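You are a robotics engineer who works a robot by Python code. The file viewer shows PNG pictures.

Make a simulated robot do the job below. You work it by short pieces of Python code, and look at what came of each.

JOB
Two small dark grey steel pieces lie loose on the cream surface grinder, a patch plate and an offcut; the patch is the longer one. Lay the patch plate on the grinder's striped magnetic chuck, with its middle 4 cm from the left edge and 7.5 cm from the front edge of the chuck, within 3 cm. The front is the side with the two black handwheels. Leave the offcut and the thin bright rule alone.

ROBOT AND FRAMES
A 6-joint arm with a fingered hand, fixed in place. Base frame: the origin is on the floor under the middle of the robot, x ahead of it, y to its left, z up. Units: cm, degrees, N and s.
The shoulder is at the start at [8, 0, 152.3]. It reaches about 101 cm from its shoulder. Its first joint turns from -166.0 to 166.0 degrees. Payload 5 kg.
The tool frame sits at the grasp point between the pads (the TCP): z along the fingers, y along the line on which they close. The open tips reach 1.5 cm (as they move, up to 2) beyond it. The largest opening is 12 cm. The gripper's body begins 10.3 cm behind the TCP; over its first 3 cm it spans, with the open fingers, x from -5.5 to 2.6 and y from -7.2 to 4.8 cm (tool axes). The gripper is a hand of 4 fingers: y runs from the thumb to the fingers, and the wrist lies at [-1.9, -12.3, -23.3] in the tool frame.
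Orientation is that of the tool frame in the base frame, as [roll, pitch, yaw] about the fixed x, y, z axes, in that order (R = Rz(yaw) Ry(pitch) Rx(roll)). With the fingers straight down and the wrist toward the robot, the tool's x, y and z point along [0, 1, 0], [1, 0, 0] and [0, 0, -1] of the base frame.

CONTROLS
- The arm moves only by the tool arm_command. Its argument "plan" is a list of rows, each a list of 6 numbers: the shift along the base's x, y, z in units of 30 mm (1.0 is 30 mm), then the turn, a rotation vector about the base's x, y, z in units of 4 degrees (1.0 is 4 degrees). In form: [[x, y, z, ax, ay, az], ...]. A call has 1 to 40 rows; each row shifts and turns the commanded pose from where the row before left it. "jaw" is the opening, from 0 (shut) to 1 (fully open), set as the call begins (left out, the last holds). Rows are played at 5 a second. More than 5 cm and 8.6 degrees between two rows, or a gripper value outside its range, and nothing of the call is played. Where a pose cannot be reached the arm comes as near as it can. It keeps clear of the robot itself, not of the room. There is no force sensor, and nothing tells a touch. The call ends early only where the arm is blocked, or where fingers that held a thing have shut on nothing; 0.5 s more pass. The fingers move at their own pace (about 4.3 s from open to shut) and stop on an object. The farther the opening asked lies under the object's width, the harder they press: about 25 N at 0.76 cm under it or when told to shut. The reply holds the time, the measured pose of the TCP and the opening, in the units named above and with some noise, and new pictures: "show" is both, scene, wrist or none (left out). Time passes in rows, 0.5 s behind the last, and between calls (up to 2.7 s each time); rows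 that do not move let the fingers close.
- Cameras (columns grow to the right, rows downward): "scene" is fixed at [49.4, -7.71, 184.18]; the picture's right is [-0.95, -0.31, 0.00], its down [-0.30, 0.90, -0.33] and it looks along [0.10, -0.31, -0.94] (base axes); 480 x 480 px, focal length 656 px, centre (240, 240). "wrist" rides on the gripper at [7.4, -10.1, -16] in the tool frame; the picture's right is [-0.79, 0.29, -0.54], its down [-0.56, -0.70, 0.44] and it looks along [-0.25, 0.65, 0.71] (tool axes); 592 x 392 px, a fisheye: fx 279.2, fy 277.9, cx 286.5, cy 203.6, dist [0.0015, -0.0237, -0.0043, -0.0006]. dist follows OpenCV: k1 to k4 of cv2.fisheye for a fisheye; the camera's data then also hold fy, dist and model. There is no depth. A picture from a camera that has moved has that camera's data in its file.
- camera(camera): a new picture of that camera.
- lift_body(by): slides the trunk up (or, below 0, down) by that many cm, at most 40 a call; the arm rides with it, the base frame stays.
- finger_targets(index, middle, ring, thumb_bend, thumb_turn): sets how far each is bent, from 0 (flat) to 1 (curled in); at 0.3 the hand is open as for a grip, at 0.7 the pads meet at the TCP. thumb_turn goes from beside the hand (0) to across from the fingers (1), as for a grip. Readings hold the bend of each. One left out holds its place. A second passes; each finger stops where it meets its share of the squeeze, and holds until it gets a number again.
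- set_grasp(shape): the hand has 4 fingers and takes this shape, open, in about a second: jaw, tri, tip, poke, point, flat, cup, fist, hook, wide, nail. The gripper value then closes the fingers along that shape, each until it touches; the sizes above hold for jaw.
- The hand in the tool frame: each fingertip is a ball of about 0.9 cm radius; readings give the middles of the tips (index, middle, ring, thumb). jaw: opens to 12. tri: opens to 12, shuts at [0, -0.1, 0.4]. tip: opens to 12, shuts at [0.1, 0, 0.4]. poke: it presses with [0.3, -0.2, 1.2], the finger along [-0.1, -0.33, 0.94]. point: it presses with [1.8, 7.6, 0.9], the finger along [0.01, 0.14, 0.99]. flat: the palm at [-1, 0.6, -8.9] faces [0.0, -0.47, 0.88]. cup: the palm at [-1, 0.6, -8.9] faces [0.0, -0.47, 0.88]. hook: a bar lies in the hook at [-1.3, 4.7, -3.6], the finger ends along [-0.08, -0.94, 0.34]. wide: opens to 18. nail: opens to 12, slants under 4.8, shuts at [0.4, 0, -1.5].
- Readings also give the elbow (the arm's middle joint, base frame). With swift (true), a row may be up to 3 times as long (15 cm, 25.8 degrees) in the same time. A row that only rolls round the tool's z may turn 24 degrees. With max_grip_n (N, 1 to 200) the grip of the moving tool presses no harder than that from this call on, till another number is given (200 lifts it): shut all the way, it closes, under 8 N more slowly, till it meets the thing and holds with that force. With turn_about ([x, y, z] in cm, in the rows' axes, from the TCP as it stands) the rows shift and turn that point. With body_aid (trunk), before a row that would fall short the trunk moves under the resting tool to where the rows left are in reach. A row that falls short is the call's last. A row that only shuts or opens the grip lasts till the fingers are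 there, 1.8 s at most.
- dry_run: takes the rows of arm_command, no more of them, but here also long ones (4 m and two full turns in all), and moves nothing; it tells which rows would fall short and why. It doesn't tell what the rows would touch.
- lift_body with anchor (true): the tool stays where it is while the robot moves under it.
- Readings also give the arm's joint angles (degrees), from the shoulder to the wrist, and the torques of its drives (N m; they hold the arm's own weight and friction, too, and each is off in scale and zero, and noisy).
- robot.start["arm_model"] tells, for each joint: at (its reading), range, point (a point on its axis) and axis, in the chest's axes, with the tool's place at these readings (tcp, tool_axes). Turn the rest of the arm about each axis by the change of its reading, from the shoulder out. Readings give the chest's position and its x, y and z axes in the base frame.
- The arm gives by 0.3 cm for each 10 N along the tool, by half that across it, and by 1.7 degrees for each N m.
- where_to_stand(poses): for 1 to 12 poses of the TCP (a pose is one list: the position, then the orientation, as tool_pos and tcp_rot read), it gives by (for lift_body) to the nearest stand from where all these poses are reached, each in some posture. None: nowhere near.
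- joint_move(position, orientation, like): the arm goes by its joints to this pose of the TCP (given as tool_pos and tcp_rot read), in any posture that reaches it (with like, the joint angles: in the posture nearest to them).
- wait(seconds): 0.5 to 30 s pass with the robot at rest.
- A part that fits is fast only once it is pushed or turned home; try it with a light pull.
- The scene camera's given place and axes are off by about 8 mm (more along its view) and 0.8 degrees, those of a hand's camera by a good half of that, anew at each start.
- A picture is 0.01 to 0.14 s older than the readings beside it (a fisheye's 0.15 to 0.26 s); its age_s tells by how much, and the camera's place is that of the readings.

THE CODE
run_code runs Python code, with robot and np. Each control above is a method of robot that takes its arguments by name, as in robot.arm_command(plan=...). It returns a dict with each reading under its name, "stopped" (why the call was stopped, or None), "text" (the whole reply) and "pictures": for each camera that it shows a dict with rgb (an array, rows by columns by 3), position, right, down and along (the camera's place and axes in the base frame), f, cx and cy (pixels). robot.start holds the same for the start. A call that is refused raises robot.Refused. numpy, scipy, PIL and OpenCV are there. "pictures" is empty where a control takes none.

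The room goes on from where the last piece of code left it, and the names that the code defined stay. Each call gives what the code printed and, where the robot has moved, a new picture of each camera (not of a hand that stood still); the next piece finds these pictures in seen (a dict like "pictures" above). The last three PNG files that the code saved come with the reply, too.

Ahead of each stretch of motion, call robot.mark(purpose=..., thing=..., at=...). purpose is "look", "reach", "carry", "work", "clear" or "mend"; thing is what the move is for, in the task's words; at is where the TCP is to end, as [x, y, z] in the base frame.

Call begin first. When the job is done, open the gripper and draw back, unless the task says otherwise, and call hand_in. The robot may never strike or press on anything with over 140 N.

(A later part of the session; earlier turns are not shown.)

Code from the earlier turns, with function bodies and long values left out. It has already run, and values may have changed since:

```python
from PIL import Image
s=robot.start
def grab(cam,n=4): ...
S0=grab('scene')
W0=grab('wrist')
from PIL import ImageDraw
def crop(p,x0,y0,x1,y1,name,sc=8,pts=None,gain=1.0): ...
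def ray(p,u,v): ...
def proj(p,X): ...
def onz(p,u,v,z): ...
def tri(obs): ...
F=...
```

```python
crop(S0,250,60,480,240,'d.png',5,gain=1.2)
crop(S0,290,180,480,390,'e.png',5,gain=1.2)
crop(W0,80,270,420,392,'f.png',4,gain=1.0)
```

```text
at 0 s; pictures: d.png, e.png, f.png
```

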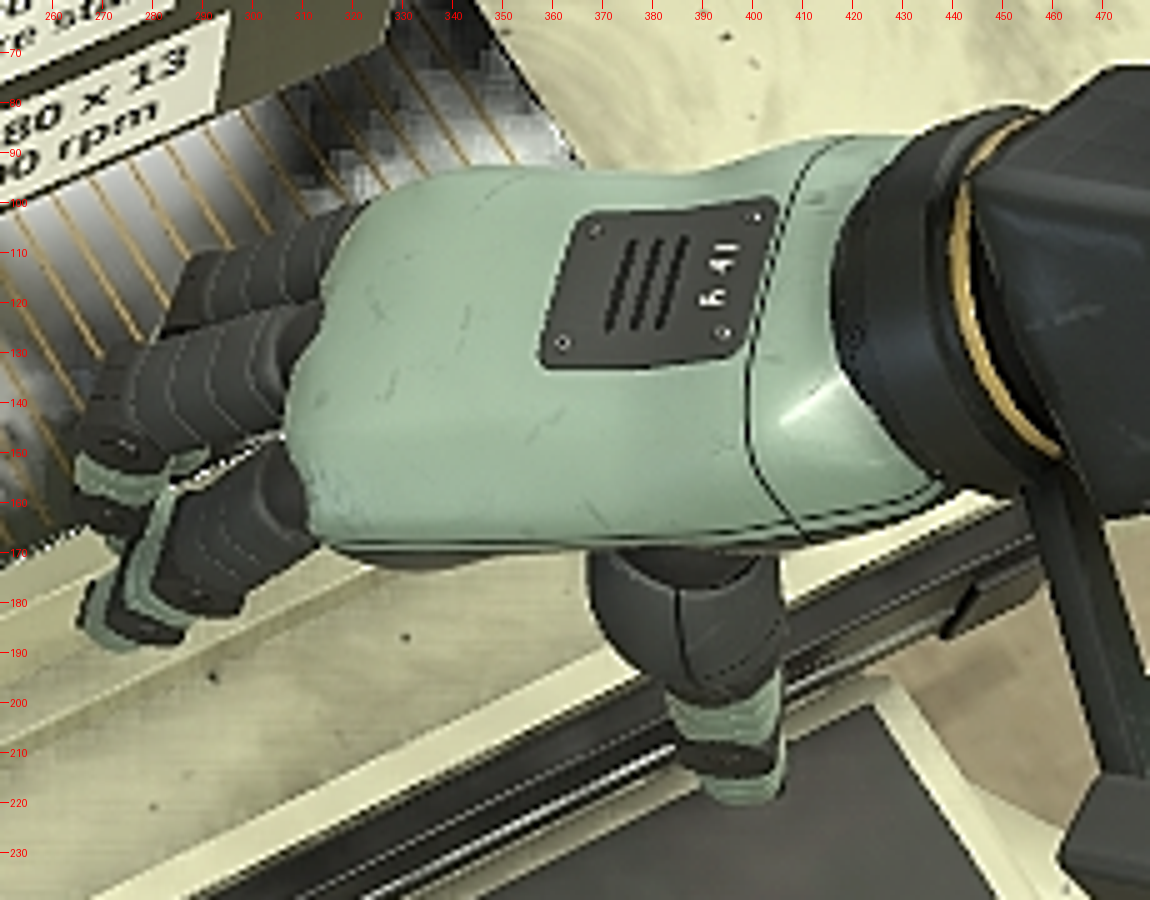

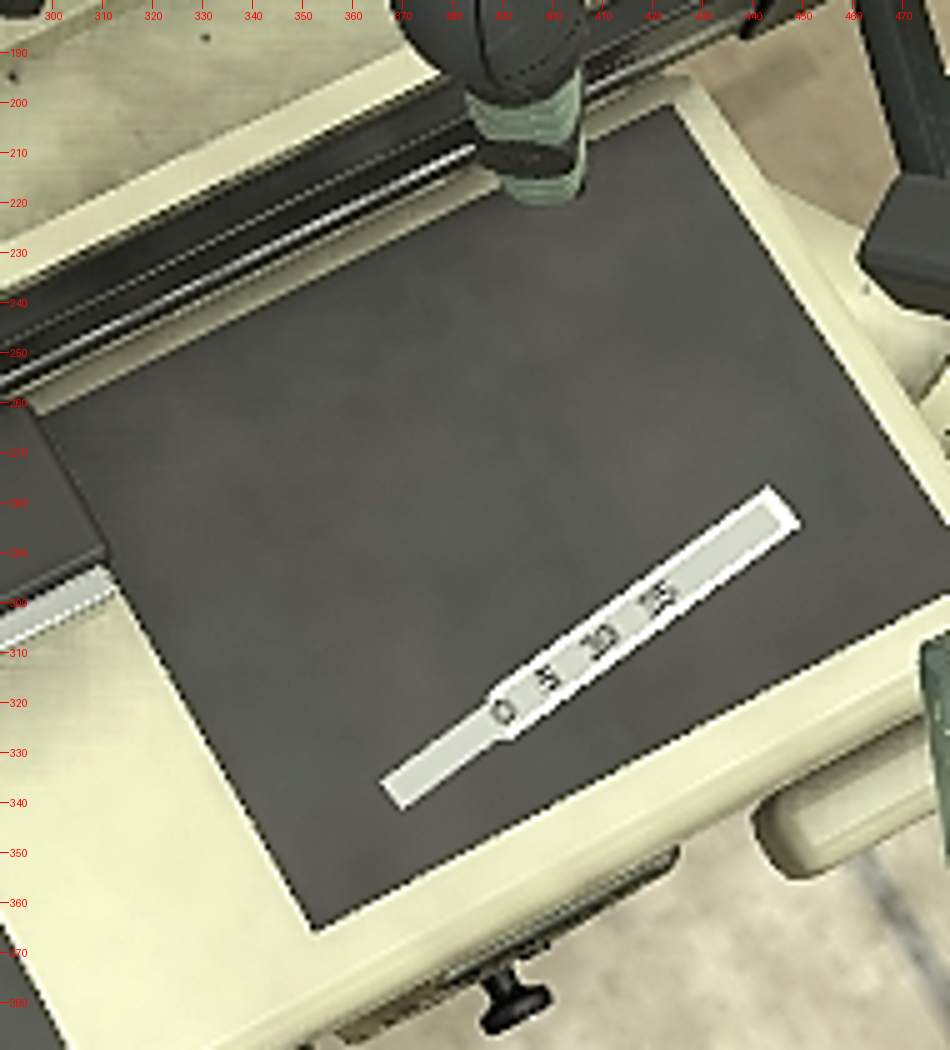

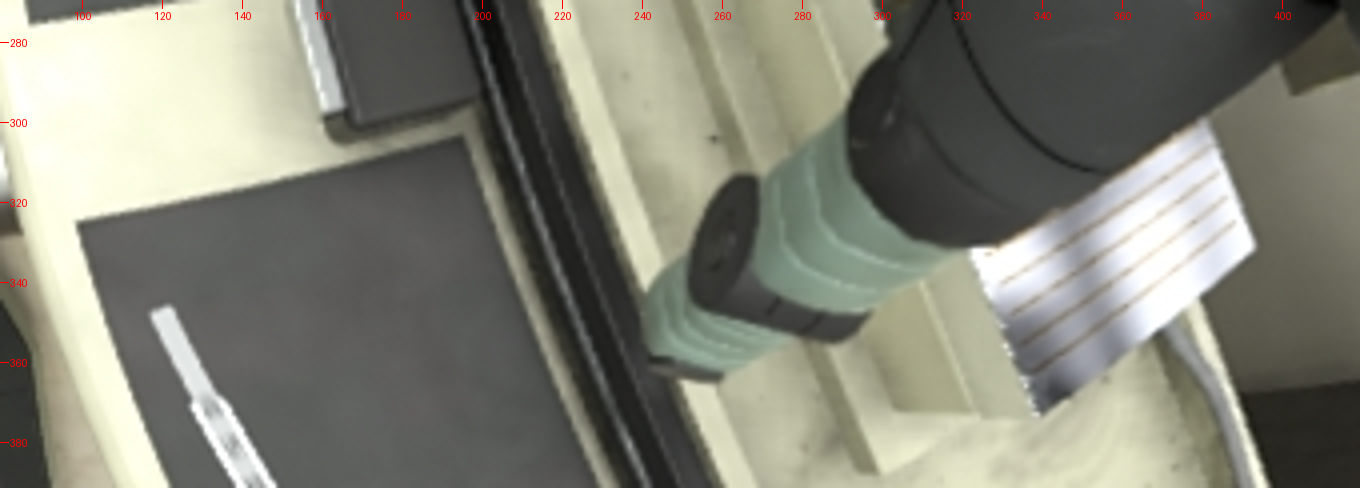

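```python
from scipy.optimize import least_squares
from scipy.spatial.transform import Rotation as Rot
def toolR(r): return Rot.from_euler('xyz',r,degrees=True).as_matrix()
# points in machine frame with shared named coordinates
PT={'mLB':('mu0','mw1','mz'),'mLF':('mu0','mw0','mz'),'mRF':('mu1','mw0','mz'),'mRB':('mu1','mw1','mz'),
'nLB':('nu0','mw1','mz'),'nLF':('nu0','mw0','mz'),'nRB':('nu1','mw1','mz'),
'pLB':(None,None,'pz'),'pLF':(None,None,'pz'),'pRF':(None,None,'pz'),'pRB':(None,None,'pz'),
'chFL':(0,0,'cz'),'chFR':('cu1',0,'cz'),'chBR':('cu1','cw1','cz'),
'lab1':('lu0','lw','lz1'),'lab2':('lu0','lw','lz0'),'lab3':('lu1','lw','lz1'),'lab4':('lu1','lw','lz0'),
'guardBL':('gu0','gw','gz0'),'guardTL':('gu0','gw','gz1'),'guardBR':('gu1','gw','gz0'),'cautTL':(None,'gw',None)}
OBS=[]
for k,(a,b) in F.items(): OBS+= [('S0',k,a),('W0',k,b)]
OBS+=[('S0','mRB',(248.3,287.3)),('W0','nLB',(195.3,303.2)),('S0','nLF',(352.3,366)),('W0','nLF',(98.3,324.6)),('S0','nRB',(423.5,200)),
('W0','chFR',(339,373.5)),('W0','chBR',(393.3,331)),('S0','guardBR',(326.5,67.5)),('W0','guardBR',(402.5,293.5)),
('S0','rule',(367.6,338.8)),('W0','rule',(119.5,346.7)),('S0','sp2',(292,195)),('W0','sp2',(258,304)),
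('S0','sp3',(122.7,287)),('W0','sp3',(203.7,159)),
('S0','railTF',(48,368)),('W0','railTF',(165.3,104.3)),('S0','railTB',(45,360)),('W0','railTB',(171.5,104)),
('S0','nozFRB',(85.8,172)),('W0','nozFRB',(304,95.5)),('S0','nozFLB',(54,186.5)),('W0','nozFLB',(293,78)),('S0','nozFRT',(79.5,159.5)),('W0','nozFRT',(316,81.5)),
('S0','boxFR',(310.5,289.3)),('W0','boxFR',(169,300.3)),('S0','boxFL',(275,307.5)),('W0','boxFL',(159,263.5)),('S0','boxBL',(259,276.8)),('W0','boxBL',(188.3,257.5)),('S0','boxBR',(294,259.5)),('W0','boxBR',(199.5,293))]
CAM={'S0':S0,'W0':W0}
R0=toolR(s['tcp_rot']);T0=np.array(s['tool_pos'])
tips0=[T0+R0@np.array(t) for t in s['fingertips']]
print([proj(S0,t) for t in tips0],[proj(W0,t) for t in tips0])
FIX=[]
def corr(p,c):
    q=dict(p); M=np.array([p['right'],p['down'],p['along']]).T
    q['position']=p['position']+M@c[:3]; M2=M@Rot.from_rotvec(np.radians(c[3:])).as_matrix()
    q['right'],q['down'],q['along']=M2.T; return q
def BA(verbose=True):
    names=sorted({o[1] for o in OBS}); var={}; spec={}
    O=np.array([74.6,-28.3]); U=np.array([-.707,-.707]);Wv=np.array([.707,-.707])
    for n in names:
        ob=[(CAM[c],uv) for c,k,uv in OBS if k==n]
        X=tri(ob)[0] if len(ob)>1 else onz(ob[0][0],*ob[0][1],104 if n.startswith('ch') else 87)
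        m=[(X[:2]-O)@U,(X[:2]-O)@Wv,X[2]]; sp=[]
        for i,c in enumerate(PT.get(n,(None,)*3)):
            if c is None: c=n+'_'+'uwz'[i]
            if c!=0: var.setdefault(c,m[i])
            sp.append(c)
        spec[n]=sp
    keys=list(var); x0=np.r_[np.zeros(12),O,-135.,[var[k] for k in keys]]
    def unpack(x):
        v=dict(zip(keys,x[15:]));v[0]=0;a=np.radians(x[14])
        M=np.array([[np.cos(a),-np.sin(a),0],[np.sin(a),np.cos(a),0],[0,0,1]]);o=np.r_[x[12:14],0]
        return v,M,o
    def res(x):
        v,M,o=unpack(x); C={k:corr(p,x[:6] if k[0]=='S' else x[6:12]) for k,p in CAM.items()}
        r=[x[:6]/[.5,.5,.9,.5,.5,.5],x[6:12]/[.3,.3,.45,.3,.3,.3]]
        for c,k,uv in OBS: r.append((proj(C[c],o+M@[v[j] for j in spec[k]])-uv)/0.5)
        for c,X,uv,sg in FIX: r.append((proj(C[c],X)-uv)/sg)
        return np.concatenate(r)
    r=least_squares(res,x0,loss='soft_l1',f_scale=2); v,M,o=unpack(r.x)
    sd=np.sqrt(np.diag(np.linalg.pinv(r.jac.T@r.jac))); sv=dict(zip(keys,sd[15:]));sv[0]=0
    P={n:np.array([v[j] for j in spec[n]]) for n in names}
    print('cams',r.x[:12],'frame',r.x[12:15],sd[12:15],'rms',np.sqrt(np.mean(r.fun[12:]**2))*.5)
    if verbose:
        for n in names: print(n,P[n],o+M@P[n],np.array([sv[j] for j in spec[n]]))
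    for i,(c,k,uv) in enumerate(OBS):
        e=r.fun[12+2*i:14+2*i]*.5
        if np.abs(e).max()>1.0: print('res',c,k,e)
    return r.x[:6],r.x[6:12],M,o,P
cS,cW,MM,OO,PP=BA()
```

```text
[array([290.  , 186.43]), array([295.07, 167.67]), array([301.2 , 148.76]), array([416.8 , 215.75])] [array([299.36, 196.35]), array([319.26, 210.  ]), array([339.72, 221.1 ]), array([254.5 , 351.83])]
cams [ 0.03  0.15 -0.03 -0.01  1.08  0.39  0.05  0.    0.04  0.38  0.21 -0.15] frame [  72.38  -28.28 -135.13] [0.65 0.35 0.3 ] rms 0.28534082294561147
baseFL [-3.61 -1.49 98.07] [ 73.88 -24.68  98.07] [0.12 0.13 0.85]
boxBL [ 16.93 -10.4   95.65] [ 53.05 -32.85  95.65] [0.29 0.21 0.91]
boxBR [ 22.61 -10.29  95.35] [ 49.09 -36.94  95.35] [0.38 0.22 0.94]
boxFL [ 16.92 -15.17  95.25] [ 49.69 -29.46  95.25] [0.29 0.28 0.91]
boxFR [ 22.58 -15.17  95.21] [ 45.67 -33.46  95.21] [0.38 0.28 0.94]
cautTL [ 14.55   3.23 129.94] [ 64.35 -40.83 129.94] [0.27 0.13 0.42]
chBR [ 40.29  14.62 106.62] [ 54.14 -67.07 106.62] [0.68 0.31 0.71]
chFL [  0.     0.   106.62] [ 72.38 -28.28 106.62] [0.   0.   0.71]
chFR [ 40.29   0.   106.62] [ 43.82 -56.71 106.62] [0.68 0.   0.71]
guardBL [  8.49   3.23 118.4 ] [ 68.64 -36.56 118.4 ] [0.17 0.13 0.53]
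guardBR [ 31.97   3.23 118.4 ] [ 52.   -53.12 118.4 ] [0.53 0.13 0.53]
guardTL [  8.49   3.23 133.53] [ 68.64 -36.56 133.53] [0.17 0.13 0.4 ]
lab1 [  2.1   -0.1  102.14] [ 70.82 -29.69 102.14] [0.08 0.1  0.77]
lab2 [ 2.1  -0.1  99.39] [ 70.82 -29.69  99.39] [0.08 0.1  0.82]
lab3 [ 10.83  -0.1  102.14] [ 64.63 -35.85 102.14] [0.19 0.1  0.77]
lab4 [10.83 -0.1  99.39] [ 64.63 -35.85  99.39] [0.19 0.1  0.82]
mLB [-7.54 -9.81 90.16] [ 70.81 -16.01  90.16] [0.17 0.2  0.96]
mLF [ -7.54 -26.76  90.16] [58.84 -3.99 90.16] [0.17 0.45 0.96]
mRB [15.74 -9.81 90.16] [ 54.31 -32.43  90.16] [0.27 0.2  0.96]
mRF [ 15.74 -26.76  90.16] [ 42.34 -20.41  90.16] [0.27 0.45 0.96]
nLB [23.58 -9.81 90.16] [ 48.75 -37.97  90.16] [0.39 0.2  0.96]
nLF [ 23.58 -26.76  90.16] [ 36.79 -25.95  90.16] [0.39 0.45 0.96]
nRB [46.49 -9.81 90.16] [ 32.51 -54.13  90.16] [0.77 0.2  0.96]
nozFLB [ -2.14   4.24 116.93] [ 76.88 -29.77 116.93] [0.09 0.14 0.57]
nozFRB [  1.72   4.34 116.93] [ 74.22 -32.58 116.93] [0.09 0.14 0.57]
nozFRT [  1.68   4.39 119.98] [ 74.28 -32.58 119.98] [0.09 0.14 0.53]
off [  5.8  -18.59  91.05] [ 55.15 -19.2   91.05] [0.13 0.33 0.97]
pLB [  7.44 -10.77  91.22] [ 59.5  -25.9   91.22] [0.15 0.21 0.95]
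pLF [  8.42 -14.57  91.22] [ 56.13 -23.9   91.22] [0.16 0.26 0.95]
pRB [13.17 -9.31 91.22] [ 56.48 -30.97  91.22] [0.23 0.19 0.95]
pRF [ 14.17 -13.05  91.22] [ 53.13 -29.03  91.22] [0.24 0.24 0.95]
railTB [-13.64  -7.91  97.28] [ 76.46 -13.05  97.28] [0.26 0.18 0.87]
railTF [-13.74  -9.04  97.01] [ 75.74 -12.19  97.01] [0.26 0.19 0.87]
rule [ 27.54 -24.45  90.05] [ 35.62 -30.38  90.05] [0.47 0.42 1.08]
sp2 [26.93 -1.71 96.11] [ 52.08 -46.07  96.11] [0.45 0.18 0.93]
sp3 [-0.59 -3.24 96.35] [ 70.51 -25.57  96.35] [0.1  0.14 0.88]
speck [ 7.62 -5.38 96.15] [ 63.18 -29.84  96.15] [0.15 0.16 0.88]
res S0 guardTL [0.61 1.42]
res W0 guardTL [ 0.25 -1.65]
res S0 cautTL [-0.81 -1.15]
at 0 s; pictures: none, as the robot has not moved
```

```python
FIX=[('S0',tips0[0],(273.3,181.5),1.2),('S0',tips0[3],(398,212),1.2),('W0',tips0[0],(301,196),1.2),('W0',tips0[1],(320.3,210),1.2),('W0',tips0[3],(254,351),2)]
cS,cW,MM,OO,PP=BA()
Sc=corr(S0,cS);Wc=corr(W0,cW)
def m2b(p): return OO+MM@np.array(p,float)
def b2m(X): return MM.T@(np.array(X)-OO)
for n,a,b in [('hoodFRtop',(42,102),(371,18)),('hoodFRbot',(76,161),(317,75)),('hoodFLbot',(18,185),(299.5,48))]:
    X,e=tri([(Sc,a),(Wc,b)]);print(n,b2m(X),e)
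crop(W0,220,120,592,392,'a.png',3,gain=1.3)
```

```text
cams [ 0.41  0.29  0.16 -0.1   1.12  0.26 -0.1   0.17 -0.2   0.35  0.03 -0.2 ] frame [  71.77  -28.1  -135.02] [0.31 0.15 0.25] rms 0.29674461867779967
baseFL [-3.59 -1.5  98.22] [ 73.25 -24.5   98.22] [0.11 0.13 0.42]
boxBL [ 16.84 -10.37  95.87] [ 52.53 -32.66  95.87] [0.18 0.16 0.47]
boxBR [ 22.49 -10.28  95.59] [ 48.6  -36.73  95.59] [0.23 0.17 0.51]
boxFL [ 16.82 -15.12  95.49] [ 49.18 -29.3   95.49] [0.18 0.19 0.47]
boxFR [ 22.46 -15.13  95.46] [ 45.19 -33.28  95.46] [0.23 0.19 0.52]
cautTL [ 14.46   3.25 129.92] [ 63.84 -40.61 129.92] [0.18 0.13 0.15]
chBR [ 40.06  14.51 106.73] [ 53.69 -66.68 106.73] [0.41 0.23 0.31]
chFL [  0.     0.   106.73] [ 71.77 -28.1  106.73] [0.   0.   0.31]
chFR [ 40.06   0.   106.73] [ 43.43 -56.42 106.73] [0.41 0.   0.31]
guardBL [  8.44   3.25 118.44] [ 68.1  -36.36 118.44] [0.13 0.13 0.19]
guardBR [ 31.79   3.25 118.44] [ 51.58 -52.87 118.44] [0.31 0.13 0.19]
guardTL [  8.44   3.25 133.5 ] [ 68.1  -36.36 133.5 ] [0.13 0.13 0.17]
lab1 [  2.09  -0.11 102.28] [ 70.21 -29.5  102.28] [0.08 0.1  0.35]
lab2 [ 2.09 -0.11 99.54] [ 70.21 -29.5   99.54] [0.08 0.1  0.37]
lab3 [ 10.78  -0.11 102.28] [ 64.07 -35.64 102.28] [0.13 0.1  0.35]
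lab4 [10.78 -0.11 99.54] [ 64.07 -35.64  99.54] [0.13 0.1  0.37]
mLB [-7.49 -9.8  90.42] [ 70.14 -15.87  90.42] [0.13 0.15 0.47]
mLF [ -7.49 -26.66  90.42] [58.23 -3.95 90.42] [0.13 0.28 0.47]
mRB [15.65 -9.8  90.42] [ 53.77 -32.23  90.42] [0.17 0.15 0.47]
mRF [ 15.65 -26.66  90.42] [ 41.86 -20.31  90.42] [0.17 0.28 0.47]
nLB [23.45 -9.8  90.42] [ 48.26 -37.74  90.42] [0.24 0.15 0.47]
nLF [ 23.45 -26.66  90.42] [ 36.34 -25.82  90.42] [0.24 0.28 0.47]
nRB [46.24 -9.8  90.42] [ 32.14 -53.85  90.42] [0.46 0.15 0.47]
nozFLB [ -2.14   4.24 116.96] [ 76.28 -29.59 116.96] [0.09 0.13 0.24]
nozFRB [  1.71   4.34 116.97] [ 73.64 -32.38 116.97] [0.09 0.13 0.23]
nozFRT [  1.66   4.39 119.99] [ 73.7  -32.38 119.99] [0.09 0.13 0.21]
off [  5.78 -18.53  91.3 ] [ 54.59 -19.08  91.3 ] [0.11 0.21 0.5 ]
pLB [  7.41 -10.76  91.46] [ 58.93 -25.73  91.46] [0.11 0.16 0.46]
pLF [  8.38 -14.53  91.46] [ 55.57 -23.75  91.46] [0.12 0.18 0.46]
pRB [13.1  -9.3  91.46] [ 55.93 -30.78  91.46] [0.15 0.15 0.46]
pRF [ 14.1  -13.02  91.46] [ 52.6  -28.85  91.46] [0.16 0.17 0.46]
railTB [-13.57  -7.89  97.44] [ 75.79 -12.93  97.44] [0.18 0.14 0.44]
railTF [-13.66  -9.01  97.17] [ 75.07 -12.07  97.17] [0.18 0.15 0.44]
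rule [ 27.38 -24.36  90.36] [ 35.19 -30.23  90.36] [0.28 0.26 0.65]
sp2 [26.79 -1.74 96.31] [ 51.59 -45.8   96.31] [0.28 0.18 0.51]
sp3 [-0.59 -3.24 96.52] [ 69.89 -25.39  96.52] [0.1  0.13 0.44]
speck [ 7.58 -5.38 96.33] [ 62.61 -29.65  96.33] [0.11 0.14 0.44]
res S0 guardTL [0.72 1.58]
res W0 guardTL [ 0.27 -1.8 ]
res S0 cautTL [-0.77 -1.03]
hoodFRtop [  0.92   4.45 132.25] [np.float64(0.026656238130164094), np.float64(0.02665623813014448)]
hoodFRbot [  1.3    3.95 120.89] [np.float64(0.055843438794382014), np.float64(0.05584343879438203)]
hoodFLbot [ -5.16   4.03 120.91] [np.float64(0.026888257055472074), np.float64(0.02688825705545533)]
at 0 s; pictures: a.png
```

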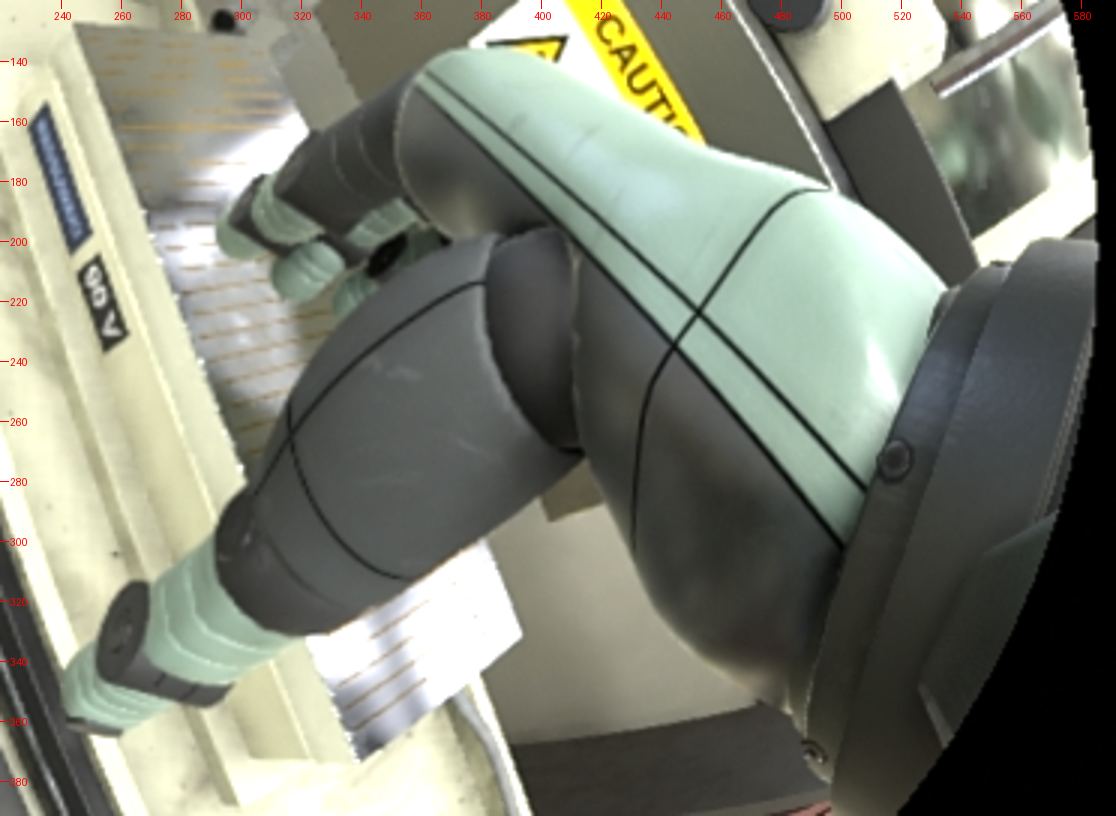

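```python
robot.mark(purpose='reach',thing='patch plate',at=[55.8,-27.3,91.5])
r=robot.set_grasp(shape='nail');print(r['text'])
S1=grab('scene',2);W1=grab('wrist',2)
crop(S1,250,60,480,240,'a.png',5,gain=1.3)
crop(W1,220,120,520,392,'b.png',4,gain=1.4)
```

```text
time_s: 0.9
tool_pos: [46.42, -37.35, 119.93]
tcp_rot: [180.0, 0.0, 89.9]
gripper_width: 11.59
shape: nail
bend: [0.32, 0.9, 0.94, 0.3, 0.97]
fingertips: [[-0.01, 6.45, 0.48], [-1.16, -0.42, -5.07], [-3.27, -0.9, -6.22], [-0.02, -7.0, 0.24]]
joint angles: [56.3, 29.3, 0.0, 113.0, 33.6, -115.2, -34.2]
joint torques: [-1.55, 20.27, -1.27, 8.83, 0.43, 1.17, 0.17]
elbow: [20.66, -19.29, 118.69]
trunk travel left (down, up): [-80.2, 3.8]
chest position: [-0.18, -0.09, 152.3]
chest axes: [[1.0, -0.0001, 0.0], [0.0001, 1.0, 0.0002], [0.0, -0.0002, 1.0]]
at 1 s; pictures: scene, wrist, a.png, b.png
```

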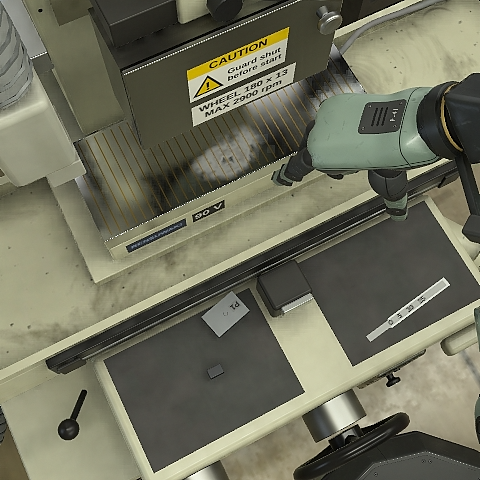

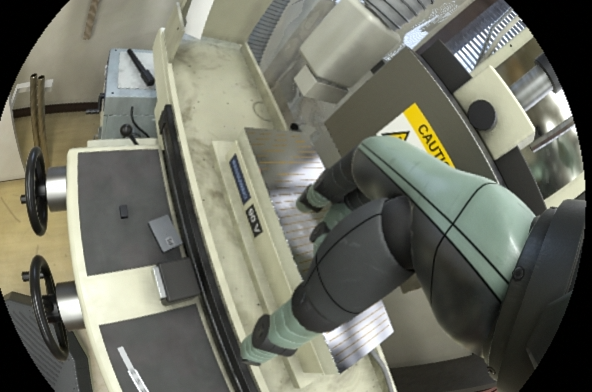

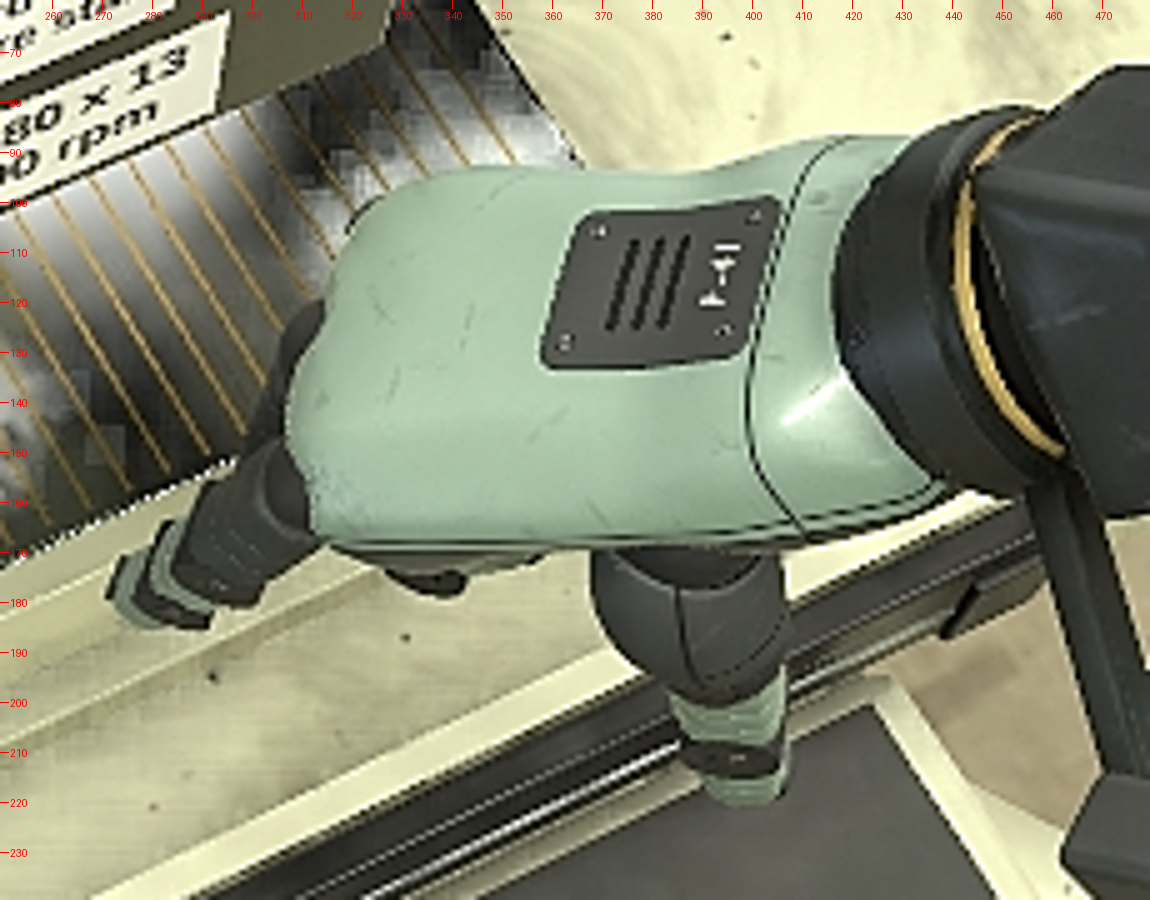

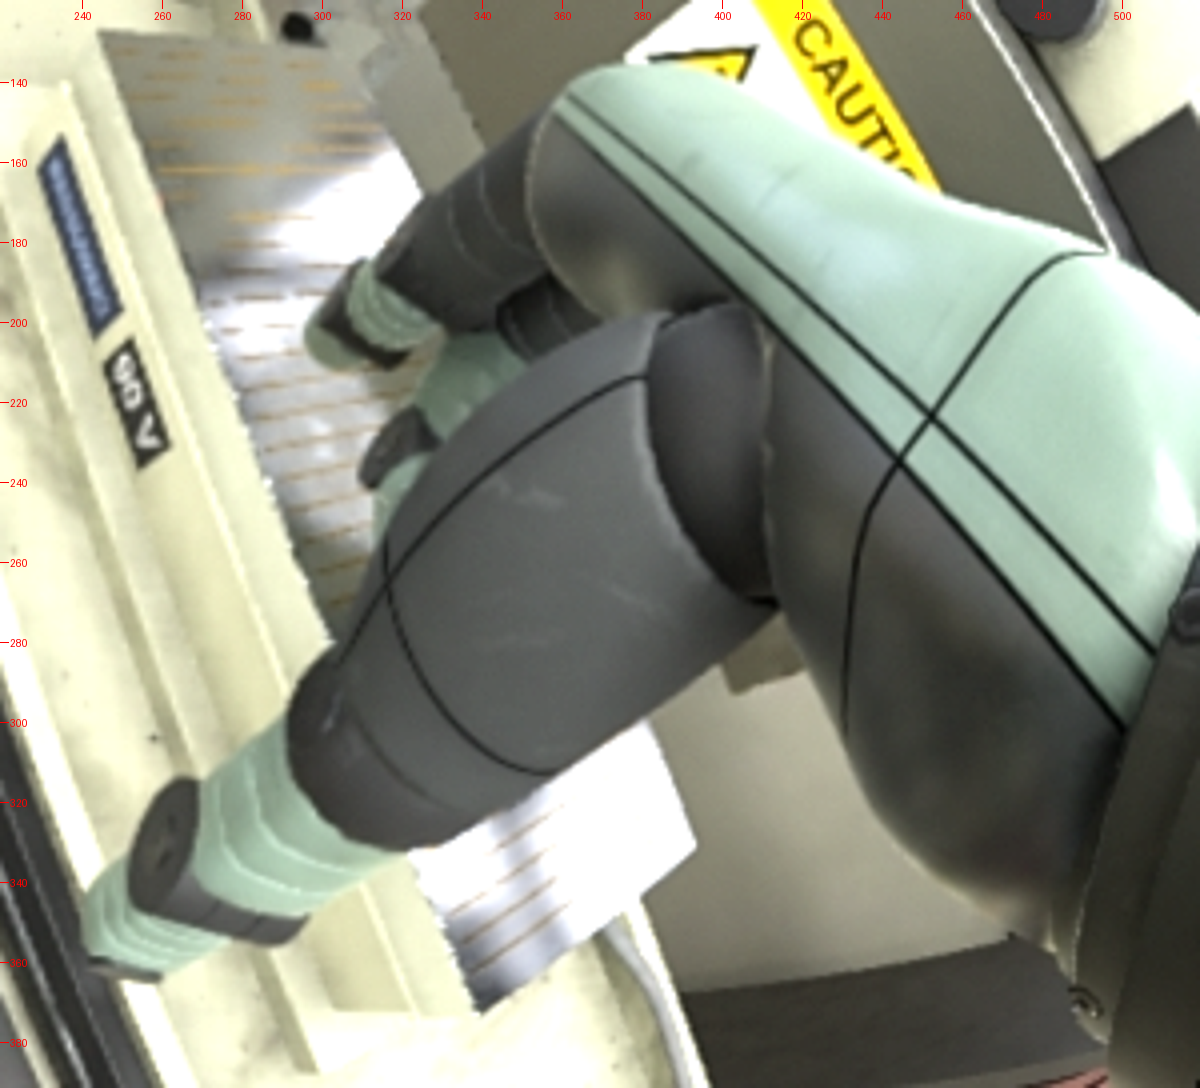

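```python
Sc1=corr(S1,cS);Wc1=corr(W1,cW)
def b2t(X,R=R0,T=T0): return R.T@(np.array(X)-T)
for n,a,b in [('seam end',(315,167.5),(360.5,142.5)),('seam cross',(408.5,164),(452.5,223.5)),('idx PIP side',(292,177),(319,183)),('idx DIP side',(283,182),(303,193)),
 ('th IP side',(397,211),(260,329)),('th MCP side',(392,194),(301,298)),('th base seam',(385,177),(381,213.5)),('th seam cross',(386,188),(316,264)),('screw',(420,126),(518,272))]:
    X,e=tri([(Sc1,a),(Wc1,b)]);print(n,b2t(X),np.array(e))
# silhouette of the back of the hand cut with planes x=const
for uv in [(365,137.5),(380,135),(400,139),(430,155),(460,168),(490,180),(520,195),(545,207)]:
    o,d=ray(Wc1,*uv);o=b2t(o);d=R0.T@d
    print(uv,[o+d*(x-o[0])/d[0] for x in (1.5,0.5,-0.5)])
for uv in [(306.5,142),(313,122),(322,100),(340,93),(380,94),(420,87)]:
    o,d=ray(Sc1,*uv);o=b2t(o);d=R0.T@d
    print(uv,[o+d*(z-o[2])/d[2] for z in (-9,-11,-13)])
```

```text
seam end [ 2.62  2.9  -9.43] [0.02 0.02]
seam cross [  1.79  -4.68 -13.5 ] [0.08 0.08]
idx PIP side [ 1.49  4.87 -3.66] [0.03 0.03]
idx DIP side [ 1.26  5.7  -1.13] [0.07 0.07]
th IP side [ 1.32 -6.25 -2.41] [0.05 0.05]
th MCP side [ 1.26 -4.92 -5.59] [0.1 0.1]
th base seam [  2.36  -3.29 -11.04] [0.04 0.04]
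th seam cross [ 1.88 -3.99 -7.36] [0.26 0.26]
screw [ -1.65  -4.89 -14.44] [0.3 0.3]
(365, 137.5) [array([ 1.5 ,  6.03, -8.37]), array([ 0.5 ,  8.72, -7.08]), array([-0.5 , 11.42, -5.8 ])]
(380, 135) [array([ 1.5 ,  4.71, -9.83]), array([ 0.5 ,  7.18, -8.78]), array([-0.5 ,  9.65, -7.74])]
(400, 139) [array([  1.5 ,   2.54, -11.38]), array([  0.5 ,   4.66, -10.59]), array([-0.5 ,  6.77, -9.81])]
(430, 155) [array([  1.5 ,  -0.45, -12.98]), array([  0.5 ,   1.17, -12.45]), array([ -0.5 ,   2.8 , -11.93])]
(460, 168) [array([  1.5 ,  -2.3 , -14.13]), array([  0.5 ,  -0.98, -13.79]), array([ -0.5 ,   0.34, -13.45])]
(490, 180) [array([  1.5 ,  -3.65, -15.04]), array([  0.5 ,  -2.55, -14.85]), array([ -0.5 ,  -1.44, -14.66])]
(520, 195) [array([  1.5 ,  -4.82, -15.78]), array([  0.5 ,  -3.91, -15.71]), array([ -0.5 ,  -3.  , -15.65])]
(545, 207) [array([  1.5 ,  -5.63, -16.35]), array([  0.5 ,  -4.86, -16.38]), array([ -0.5 ,  -4.08, -16.41])]
(306.5, 142) [array([ 0.14,  4.36, -9.  ]), array([  1.22,   4.3 , -11.  ]), array([  2.29,   4.23, -13.  ])]
(313, 122) [array([-2.08,  4.35, -9.  ]), array([ -0.93,   4.28, -11.  ]), array([  0.23,   4.22, -13.  ])]
(322, 100) [array([-4.65,  4.17, -9.  ]), array([ -3.4,   4.1, -11. ]), array([ -2.15,   4.04, -13.  ])]
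(340, 93) [array([-5.94,  2.72, -9.  ]), array([ -4.64,   2.71, -11.  ]), array([ -3.35,   2.7 , -13.  ])]
(380, 94) [array([-7.04, -0.99, -9.  ]), array([ -5.71,  -0.86, -11.  ]), array([ -4.37,  -0.74, -13.  ])]
(420, 87) [array([-9.02, -4.5 , -9.  ]), array([ -7.61,  -4.25, -11.  ]), array([ -6.2,  -4. , -13. ])]
at 1 s; pictures: none, as the robot has not moved
```

```python
AM=s['arm_model']; CH=np.array(s['chest position'])
def fk(q,ch=CH):
    R=np.eye(3);t=np.zeros(3);pts=[]
    for i in range(7):
        a=np.array(AM['axis'][i]);p=np.array(AM['point'][i]);pts.append(R@p+t+ch)
        Ri=Rot.from_rotvec(a*np.radians(q[i]-AM['at'][i])).as_matrix()
        t=R@(p-Ri@p)+t;R=R@Ri
    return R@np.array(AM['tcp'])+t+ch,R@np.array(AM['tool_axes']).T,pts
def ik(T,R,q0,ch=CH):
    idx=[0,1,3,4,5,6]
    def f(x):
        q=np.zeros(7);q[idx]=x;t,r,_=fk(q,ch)
        return np.r_[t-T,30*Rot.from_matrix(r@R.T).as_rotvec()]
    r=least_squares(f,np.array(q0)[idx]);q=np.zeros(7);q[idx]=r.x;return q,np.abs(r.fun).max()
def handRm(psi,phi):
    a=np.radians(psi);f=np.radians(phi)
    y=np.array([np.cos(a),np.sin(a),0]);xp=np.array([-np.sin(a),np.cos(a),0]);Z=np.array([0,0,1.])
    return np.array([xp*np.cos(f)+Z*np.sin(f),y,xp*np.sin(f)-Z*np.cos(f)]).T
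def seg(a,b,r0,r1,n=6): return [np.r_[np.array(a)*(1-t)+np.array(b)*t,r0*(1-t)+r1*t] for t in np.linspace(0,1,n)]
def hand(op):
    yt=op/2+.9;H={}
    m=np.array([1.3,2.8,-8.7]);tp=np.array([0,yt,.45]);d=np.linalg.norm(tp-m);b=np.sqrt(max(10**2-d**2,0))/2*.9
    pip=m+(tp-m)*.5+[0,b,-.2*b];dip=m+(tp-m)*.8+[0,b*.6,0]
    H['idx']=seg(m,pip,1.4,1.15)+seg(pip,dip,1.15,1.05)+seg(dip,tp,1.05,.9,3)[:-1]
    H['thumb']=seg([.3,-3,-10],[0,-4.9,-5.6],2.1,1.5)+seg([0,-4.9,-5.6],[0,-(yt+5.6)/2,-2.4],1.5,1.25)+seg([0,-(yt+5.6)/2,-2.4],[0,-yt,.35],1.25,.9,3)[:-1]
    H['curl']=seg([-1.2,3,-9],[-1.2,3,-4],1.3,1.15)+seg([-1.2,3,-4],[-1.2,.5,-3.3],1.15,1.05)+seg([-3.8,2.7,-8.8],[-3.5,2.3,-4.2],1.3,1.15)+seg([-3.5,2.3,-4.2],[-3.3,-.3,-4.2],1.15,1.05)
    H['palm']=sum([seg([x,2.8,-9.7],[x,-4.5,-13.6],1.5,1.5,8)+seg([x,2.5,-8.7],[x,-4.8,-11.8],1.5,1.5,8) for x in np.linspace(-4.3,1.2,5)],[])
    H['wrist']=seg([-1.9,-7,-16],[-1.9,-12.3,-23.3],4,5.5)
    H['cam']=[np.array([7.8,-11.1,-17.1,3.2])]
    return {k:np.array(v) for k,v in H.items()}
def boxes(mz=90.42,cz=106.73):
    return {'mat':([-9,-28.5,70],[48,-8,mz]),'rail':([-14,-9.1,mz+2],[55,-5,mz+7]),'lip':([-30,-7.9,mz],[70,-6.3,mz+8.6]),'box':([16.6,-16.2,mz],[22.8,-10,mz+5.2]),
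    'off':([4.6,-19.4,mz],[7,-17.7,mz+1]),'chuck':([0,0,96],[40,15,cz]),'guard':([8.44,3.25,cz+11.7],[32,12,150]),'noz':([-2.15,4.25,cz+10.2],[1.72,11,cz+14]),'hood':([-5.7,3.5,cz+13.5],[1.8,11.5,160])}
def clear(Tm,Rm,op,B=None,n=4):
    B=B or boxes();out=[]
    for k,S in hand(op).items():
        X=S[:,:3]@Rm.T+Tm
        for b,(lo,hi) in B.items():
            e=np.maximum(np.array(lo)-X,X-np.array(hi));d=np.linalg.norm(np.maximum(e,0),axis=1)+np.minimum(e.max(1),0)-S[:,3]
            out.append((round(float(d.min()),2),k,b))
    return sorted(out)[:n]
def tcp_for(c,Rm): return np.array(c)-Rm@[0,0,.4]
Bup={k:v for k,v in boxes().items() if k in('guard','noz','hood')}
for phi in (30,35,40):
    Rm=handRm(14.6,phi)
    for sh,op in ((0,7.5),(1.2,9.5),(1.2,5.9)):
        print('pick',phi,sh,op,clear(tcp_for(np.array([10.75,-11.9,91.32])-sh*Rm[:,1],Rm),Rm,op,n=5))
    for wt in (7.5,6.5):
        best=max([(clear(tcp_for([ut,wt,107.63],handRm(ps,phi)),handRm(ps,phi),5.9,Bup,3),ps,ut) for ps in range(10,60,5) for ut in (3,3.5,4,4.5,5)])
        print(' place',phi,wt,best)
q=np.array(s['joint angles'])
Rg=MM@handRm(14.6,38);Tg=m2b([9.5,-14,103])
rv=Rot.from_matrix(Rg@R0.T).as_rotvec();print(np.degrees(rv))
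for t in np.linspace(0,1,9):
    q,e=ik(T0+(Tg-T0)*t,Rot.from_rotvec(rv*t).as_matrix()@R0,q);print(q,round(e,3),b2m(fk(q)[2][3]))
for Tm,ps in (([9.5,-12.3,91.6],14.6),([4,-6,110],25),([4,7,108],25)):
    q,e=ik(m2b(Tm),MM@handRm(ps,38),q);print(q,round(e,3),b2m(fk(q)[2][3]),b2m(fk(q)[2][5]))
```

```text
pick 30 0 7.5 [(-0.77, 'idx', 'box'), (0.74, 'idx', 'mat'), (0.78, 'curl', 'box'), (0.92, 'idx', 'rail'), (1.06, 'thumb', 'mat')]
pick 30 1.2 9.5 [(0.21, 'idx', 'box'), (0.74, 'idx', 'mat'), (1.02, 'idx', 'rail'), (1.06, 'thumb', 'mat'), (1.9, 'curl', 'box')]
pick 30 1.2 5.9 [(0.59, 'idx', 'box'), (0.74, 'idx', 'mat'), (1.06, 'thumb', 'mat'), (1.39, 'idx', 'rail'), (1.9, 'curl', 'box')]
 place 30 7.5 ([(0.18, 'palm', 'guard'), (0.8, 'cam', 'hood'), (0.84, 'thumb', 'noz')], 35, 3)
 place 30 6.5 ([(0.34, 'cam', 'hood'), (0.39, 'palm', 'guard'), (1.3, 'idx', 'guard')], 25, 3)
pick 35 0 7.5 [(-0.92, 'idx', 'box'), (0.58, 'curl', 'box'), (0.71, 'idx', 'mat'), (0.99, 'idx', 'rail'), (0.99, 'thumb', 'mat')]
pick 35 1.2 9.5 [(0.11, 'idx', 'box'), (0.71, 'idx', 'mat'), (0.99, 'thumb', 'mat'), (1.09, 'idx', 'rail'), (1.51, 'curl', 'mat')]
pick 35 1.2 5.9 [(0.48, 'idx', 'box'), (0.71, 'idx', 'mat'), (0.99, 'thumb', 'mat'), (1.46, 'idx', 'rail'), (1.51, 'curl', 'mat')]
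 place 35 7.5 ([(0.53, 'palm', 'guard'), (0.8, 'cam', 'hood'), (1.3, 'thumb', 'noz')], 25, 3)
 place 35 6.5 ([(0.7, 'palm', 'guard'), (1.05, 'cam', 'hood'), (1.55, 'idx', 'guard')], 20, 3)
pick 40 0 7.5 [(-1.02, 'idx', 'box'), (0.45, 'curl', 'box'), (0.67, 'idx', 'mat'), (0.92, 'thumb', 'mat'), (1.02, 'curl', 'mat')]
pick 40 1.2 9.5 [(0.02, 'idx', 'box'), (0.67, 'idx', 'mat'), (0.92, 'thumb', 'mat'), (1.02, 'curl', 'mat'), (1.16, 'idx', 'rail')]
pick 40 1.2 5.9 [(0.38, 'idx', 'box'), (0.67, 'idx', 'mat'), (0.92, 'thumb', 'mat'), (1.02, 'curl', 'mat'), (1.53, 'idx', 'rail')]
 place 40 7.5 ([(0.96, 'palm', 'guard'), (1.55, 'cam', 'hood'), (1.81, 'idx', 'guard')], 20, 3)
 place 40 6.5 ([(1.48, 'palm', 'guard'), (1.81, 'cam', 'hood'), (2.01, 'idx', 'guard')], 15, 3)
[  22.71  -39.68 -115.22]
[  56.11   29.35    0.    112.84   33.51 -115.19  -34.2 ] 0.0 [ 29.92 -42.14 118.72]
[  54.51   22.14    0.    118.51   28.76 -105.96  -22.15] 0.0 [ 28.55 -46.37 116.06]
[ 51.3   14.78   0.   123.07  21.57 -96.05  -9.14] 0.0 [ 26.98 -50.99 113.93]
[ 46.15   7.89   0.   125.89  11.64 -86.01   6.27] 0.0 [ 25.62 -55.61 112.52]
[ 39.01   2.37   0.   126.46  -1.38 -77.57  25.55] 0.0 [ 24.85 -59.51 111.79]
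[ 30.49  -0.88   0.   124.53 -16.77 -73.44  48.75] 0.0 [ 24.62 -61.89 111.54]
[ 21.85  -1.37   0.   120.17 -31.46 -75.24  73.16] 0.0 [ 24.29 -62.36 111.52]
[ 14.39   0.68   0.   113.73 -42.11 -81.61  95.69] 0.0 [ 23.21 -61.28 111.65]
[  8.84   4.61   0.   105.63 -47.76 -89.8  115.77] 0.0 [ 21.22 -59.27 112.04]
[ 10.21   5.42   0.    85.4  -49.24 -75.85 129.48] 0.0 [ 21.04 -58.7  112.15] [  1.6  -30.75 108.77]
[ 11.77  16.73   0.   101.62 -41.83 -86.94 101.45] 0.0 [ 16.98 -52.13 114.44] [ -0.43 -25.58 127.17]
[ 18.77  31.74   0.    73.91 -39.79 -73.09 104.86] 0.0 [ 14.51 -42.87 119.72] [ -0.44 -12.58 125.17]
at 1 s; pictures: none, as the robot has not moved
```

```python
cmdT=T0.copy();cmdR=R0.copy()
def rows_to(wps,vl=2.0,va=7.5,ease=True):
    # wps: list of (T,R) in base frame; one flowing path with soft ends
    P=[(cmdT,cmdR)]+list(wps)
    L=[max(np.linalg.norm(b[0]-a[0])/vl,np.degrees(Rot.from_matrix(b[1]@a[1].T).magnitude())/va,1e-6) for a,b in zip(P,P[1:])]
    tot=sum(L);n=int(np.ceil(tot))+(2 if ease else 0)
    w=np.ones(n)
    if ease and n>=4: w[0]=w[-1]=.33;w[1]=w[-2]=.72
    ss=np.cumsum(w)/w.sum()*tot;C=np.r_[0,np.cumsum(L)];rows=[];poses=[];pT,pR=P[0]
    for x in ss:
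        i=min(np.searchsorted(C,x)-1,len(L)-1);t=min((x-C[i])/L[i],1);a,b=P[i],P[i+1]
        T=a[0]+(b[0]-a[0])*t;R=Rot.from_rotvec(Rot.from_matrix(b[1]@a[1].T).as_rotvec()*t).as_matrix()@a[1]
        rows.append([float(v) for v in np.r_[(T-pT)/3,np.degrees(Rot.from_matrix(R@pR.T).as_rotvec())/4]]);pT,pR=T,R;poses.append((T,R))
    return rows,poses
def go(wps,vl=2.0,va=7.5,ease=True,**kw):
    global cmdT,cmdR,last
    rows,poses=rows_to(wps,vl,va,ease)
    last=robot.arm_command(plan=rows,**kw);cmdT,cmdR=poses[-1]
    print(last['text']);print('stopped',last['stopped'],'err',np.array(last['tool_pos'])-cmdT,np.degrees(Rot.from_matrix(toolR(last['tcp_rot'])@cmdR.T).as_rotvec()))
    return last
Rg=MM@handRm(14.6,40);Tpre=m2b([9.3,-13.8,100])
rows,poses=rows_to([(Tpre,Rg)])
print(len(rows),min(clear(b2m(T),MM.T@R,12,n=1) for T,R in poses))
d=robot.dry_run(plan=rows);print(d['text'])
```

```text
19 [(3.47, 'idx', 'rail')]
every row is in reach
fingertips at the last pose, as now bent (base frame): [[52.6, -30.5, 99.7], [52.2, -22.4, 103.1], [50.4, -20.7, 102.8], [59.2, -18.9, 99.9]]
at 1 s; pictures: scene, wrist
```

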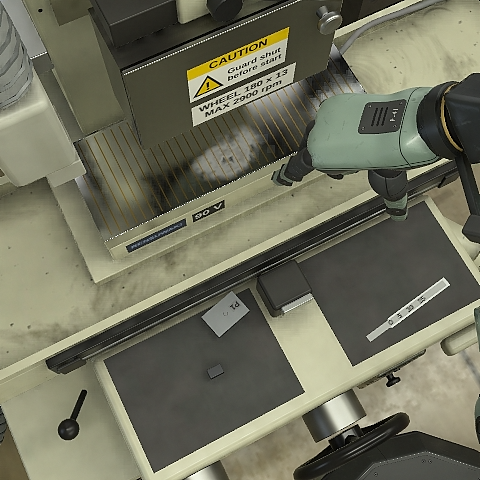

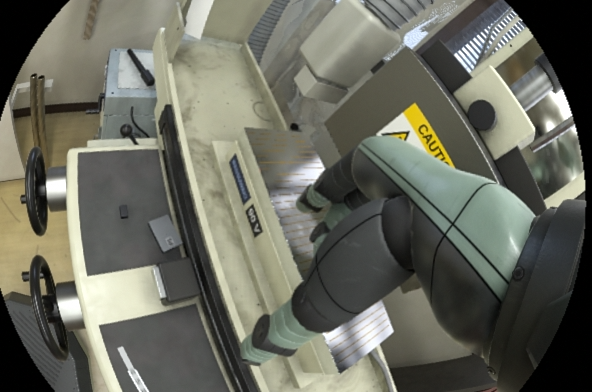

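```python
Tpre=m2b([9.2,-16.3,99.3])
rows,poses=rows_to([(Tpre,Rg)]);print(min(clear(b2m(T),MM.T@R,12,n=1) for T,R in poses))
robot.mark(purpose='reach',thing='patch plate',at=[float(v) for v in Tpre])
go([(Tpre,Rg)],jaw=0.86)
S2=grab('scene',3);W2=grab('wrist',3);r2=last
Image.fromarray(W2['rgb']).resize((1184,784),Image.LANCZOS).save('a.png')
Wc2=corr(W2,cW)
crop(W2,190,190,350,350,'b.png',7,pts=[proj(Wc2,m2b(p)) for p in PP.values()],gain=1.3)
crop(S2,130,250,330,450,'c.png',5,gain=1.3)
```

```text
[(3.28, 'idx', 'box')]
time_s: 5.2
tool_pos: [53.69, -23.01, 99.36]
tcp_rot: [-179.8, -40.1, -31.0]
gripper_width: 10.13
shape: nail
bend: [0.35, 0.93, 0.95, 0.37, 0.98]
fingertips: [[-0.07, 6.0, 0.47], [-1.2, -0.4, -5.56], [-3.31, -0.87, -6.57], [-0.05, -6.25, 0.27]]
joint angles: [6.1, 0.5, 0.0, 103.2, -49.7, -86.2, 124.1]
joint torques: [-0.6, 11.64, -1.6, 11.47, -1.7, 0.56, 0.06]
elbow: [12.05, -0.27, 111.43]
joints allow a turn about the tool's z of: [70.0, -80.0]
trunk travel left (down, up): [-80.2, 3.8]
chest position: [-0.2, -0.08, 152.3]
chest axes: [[1.0, 0.0, 0.0001], [0.0, 1.0, 0.0001], [-0.0001, -0.0001, 1.0]]
stopped None err [-0.05  0.06  0.06] [ 0.08 -0.16 -0.45]
at 5 s; pictures: scene, wrist, a.png, b.png, c.png
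```

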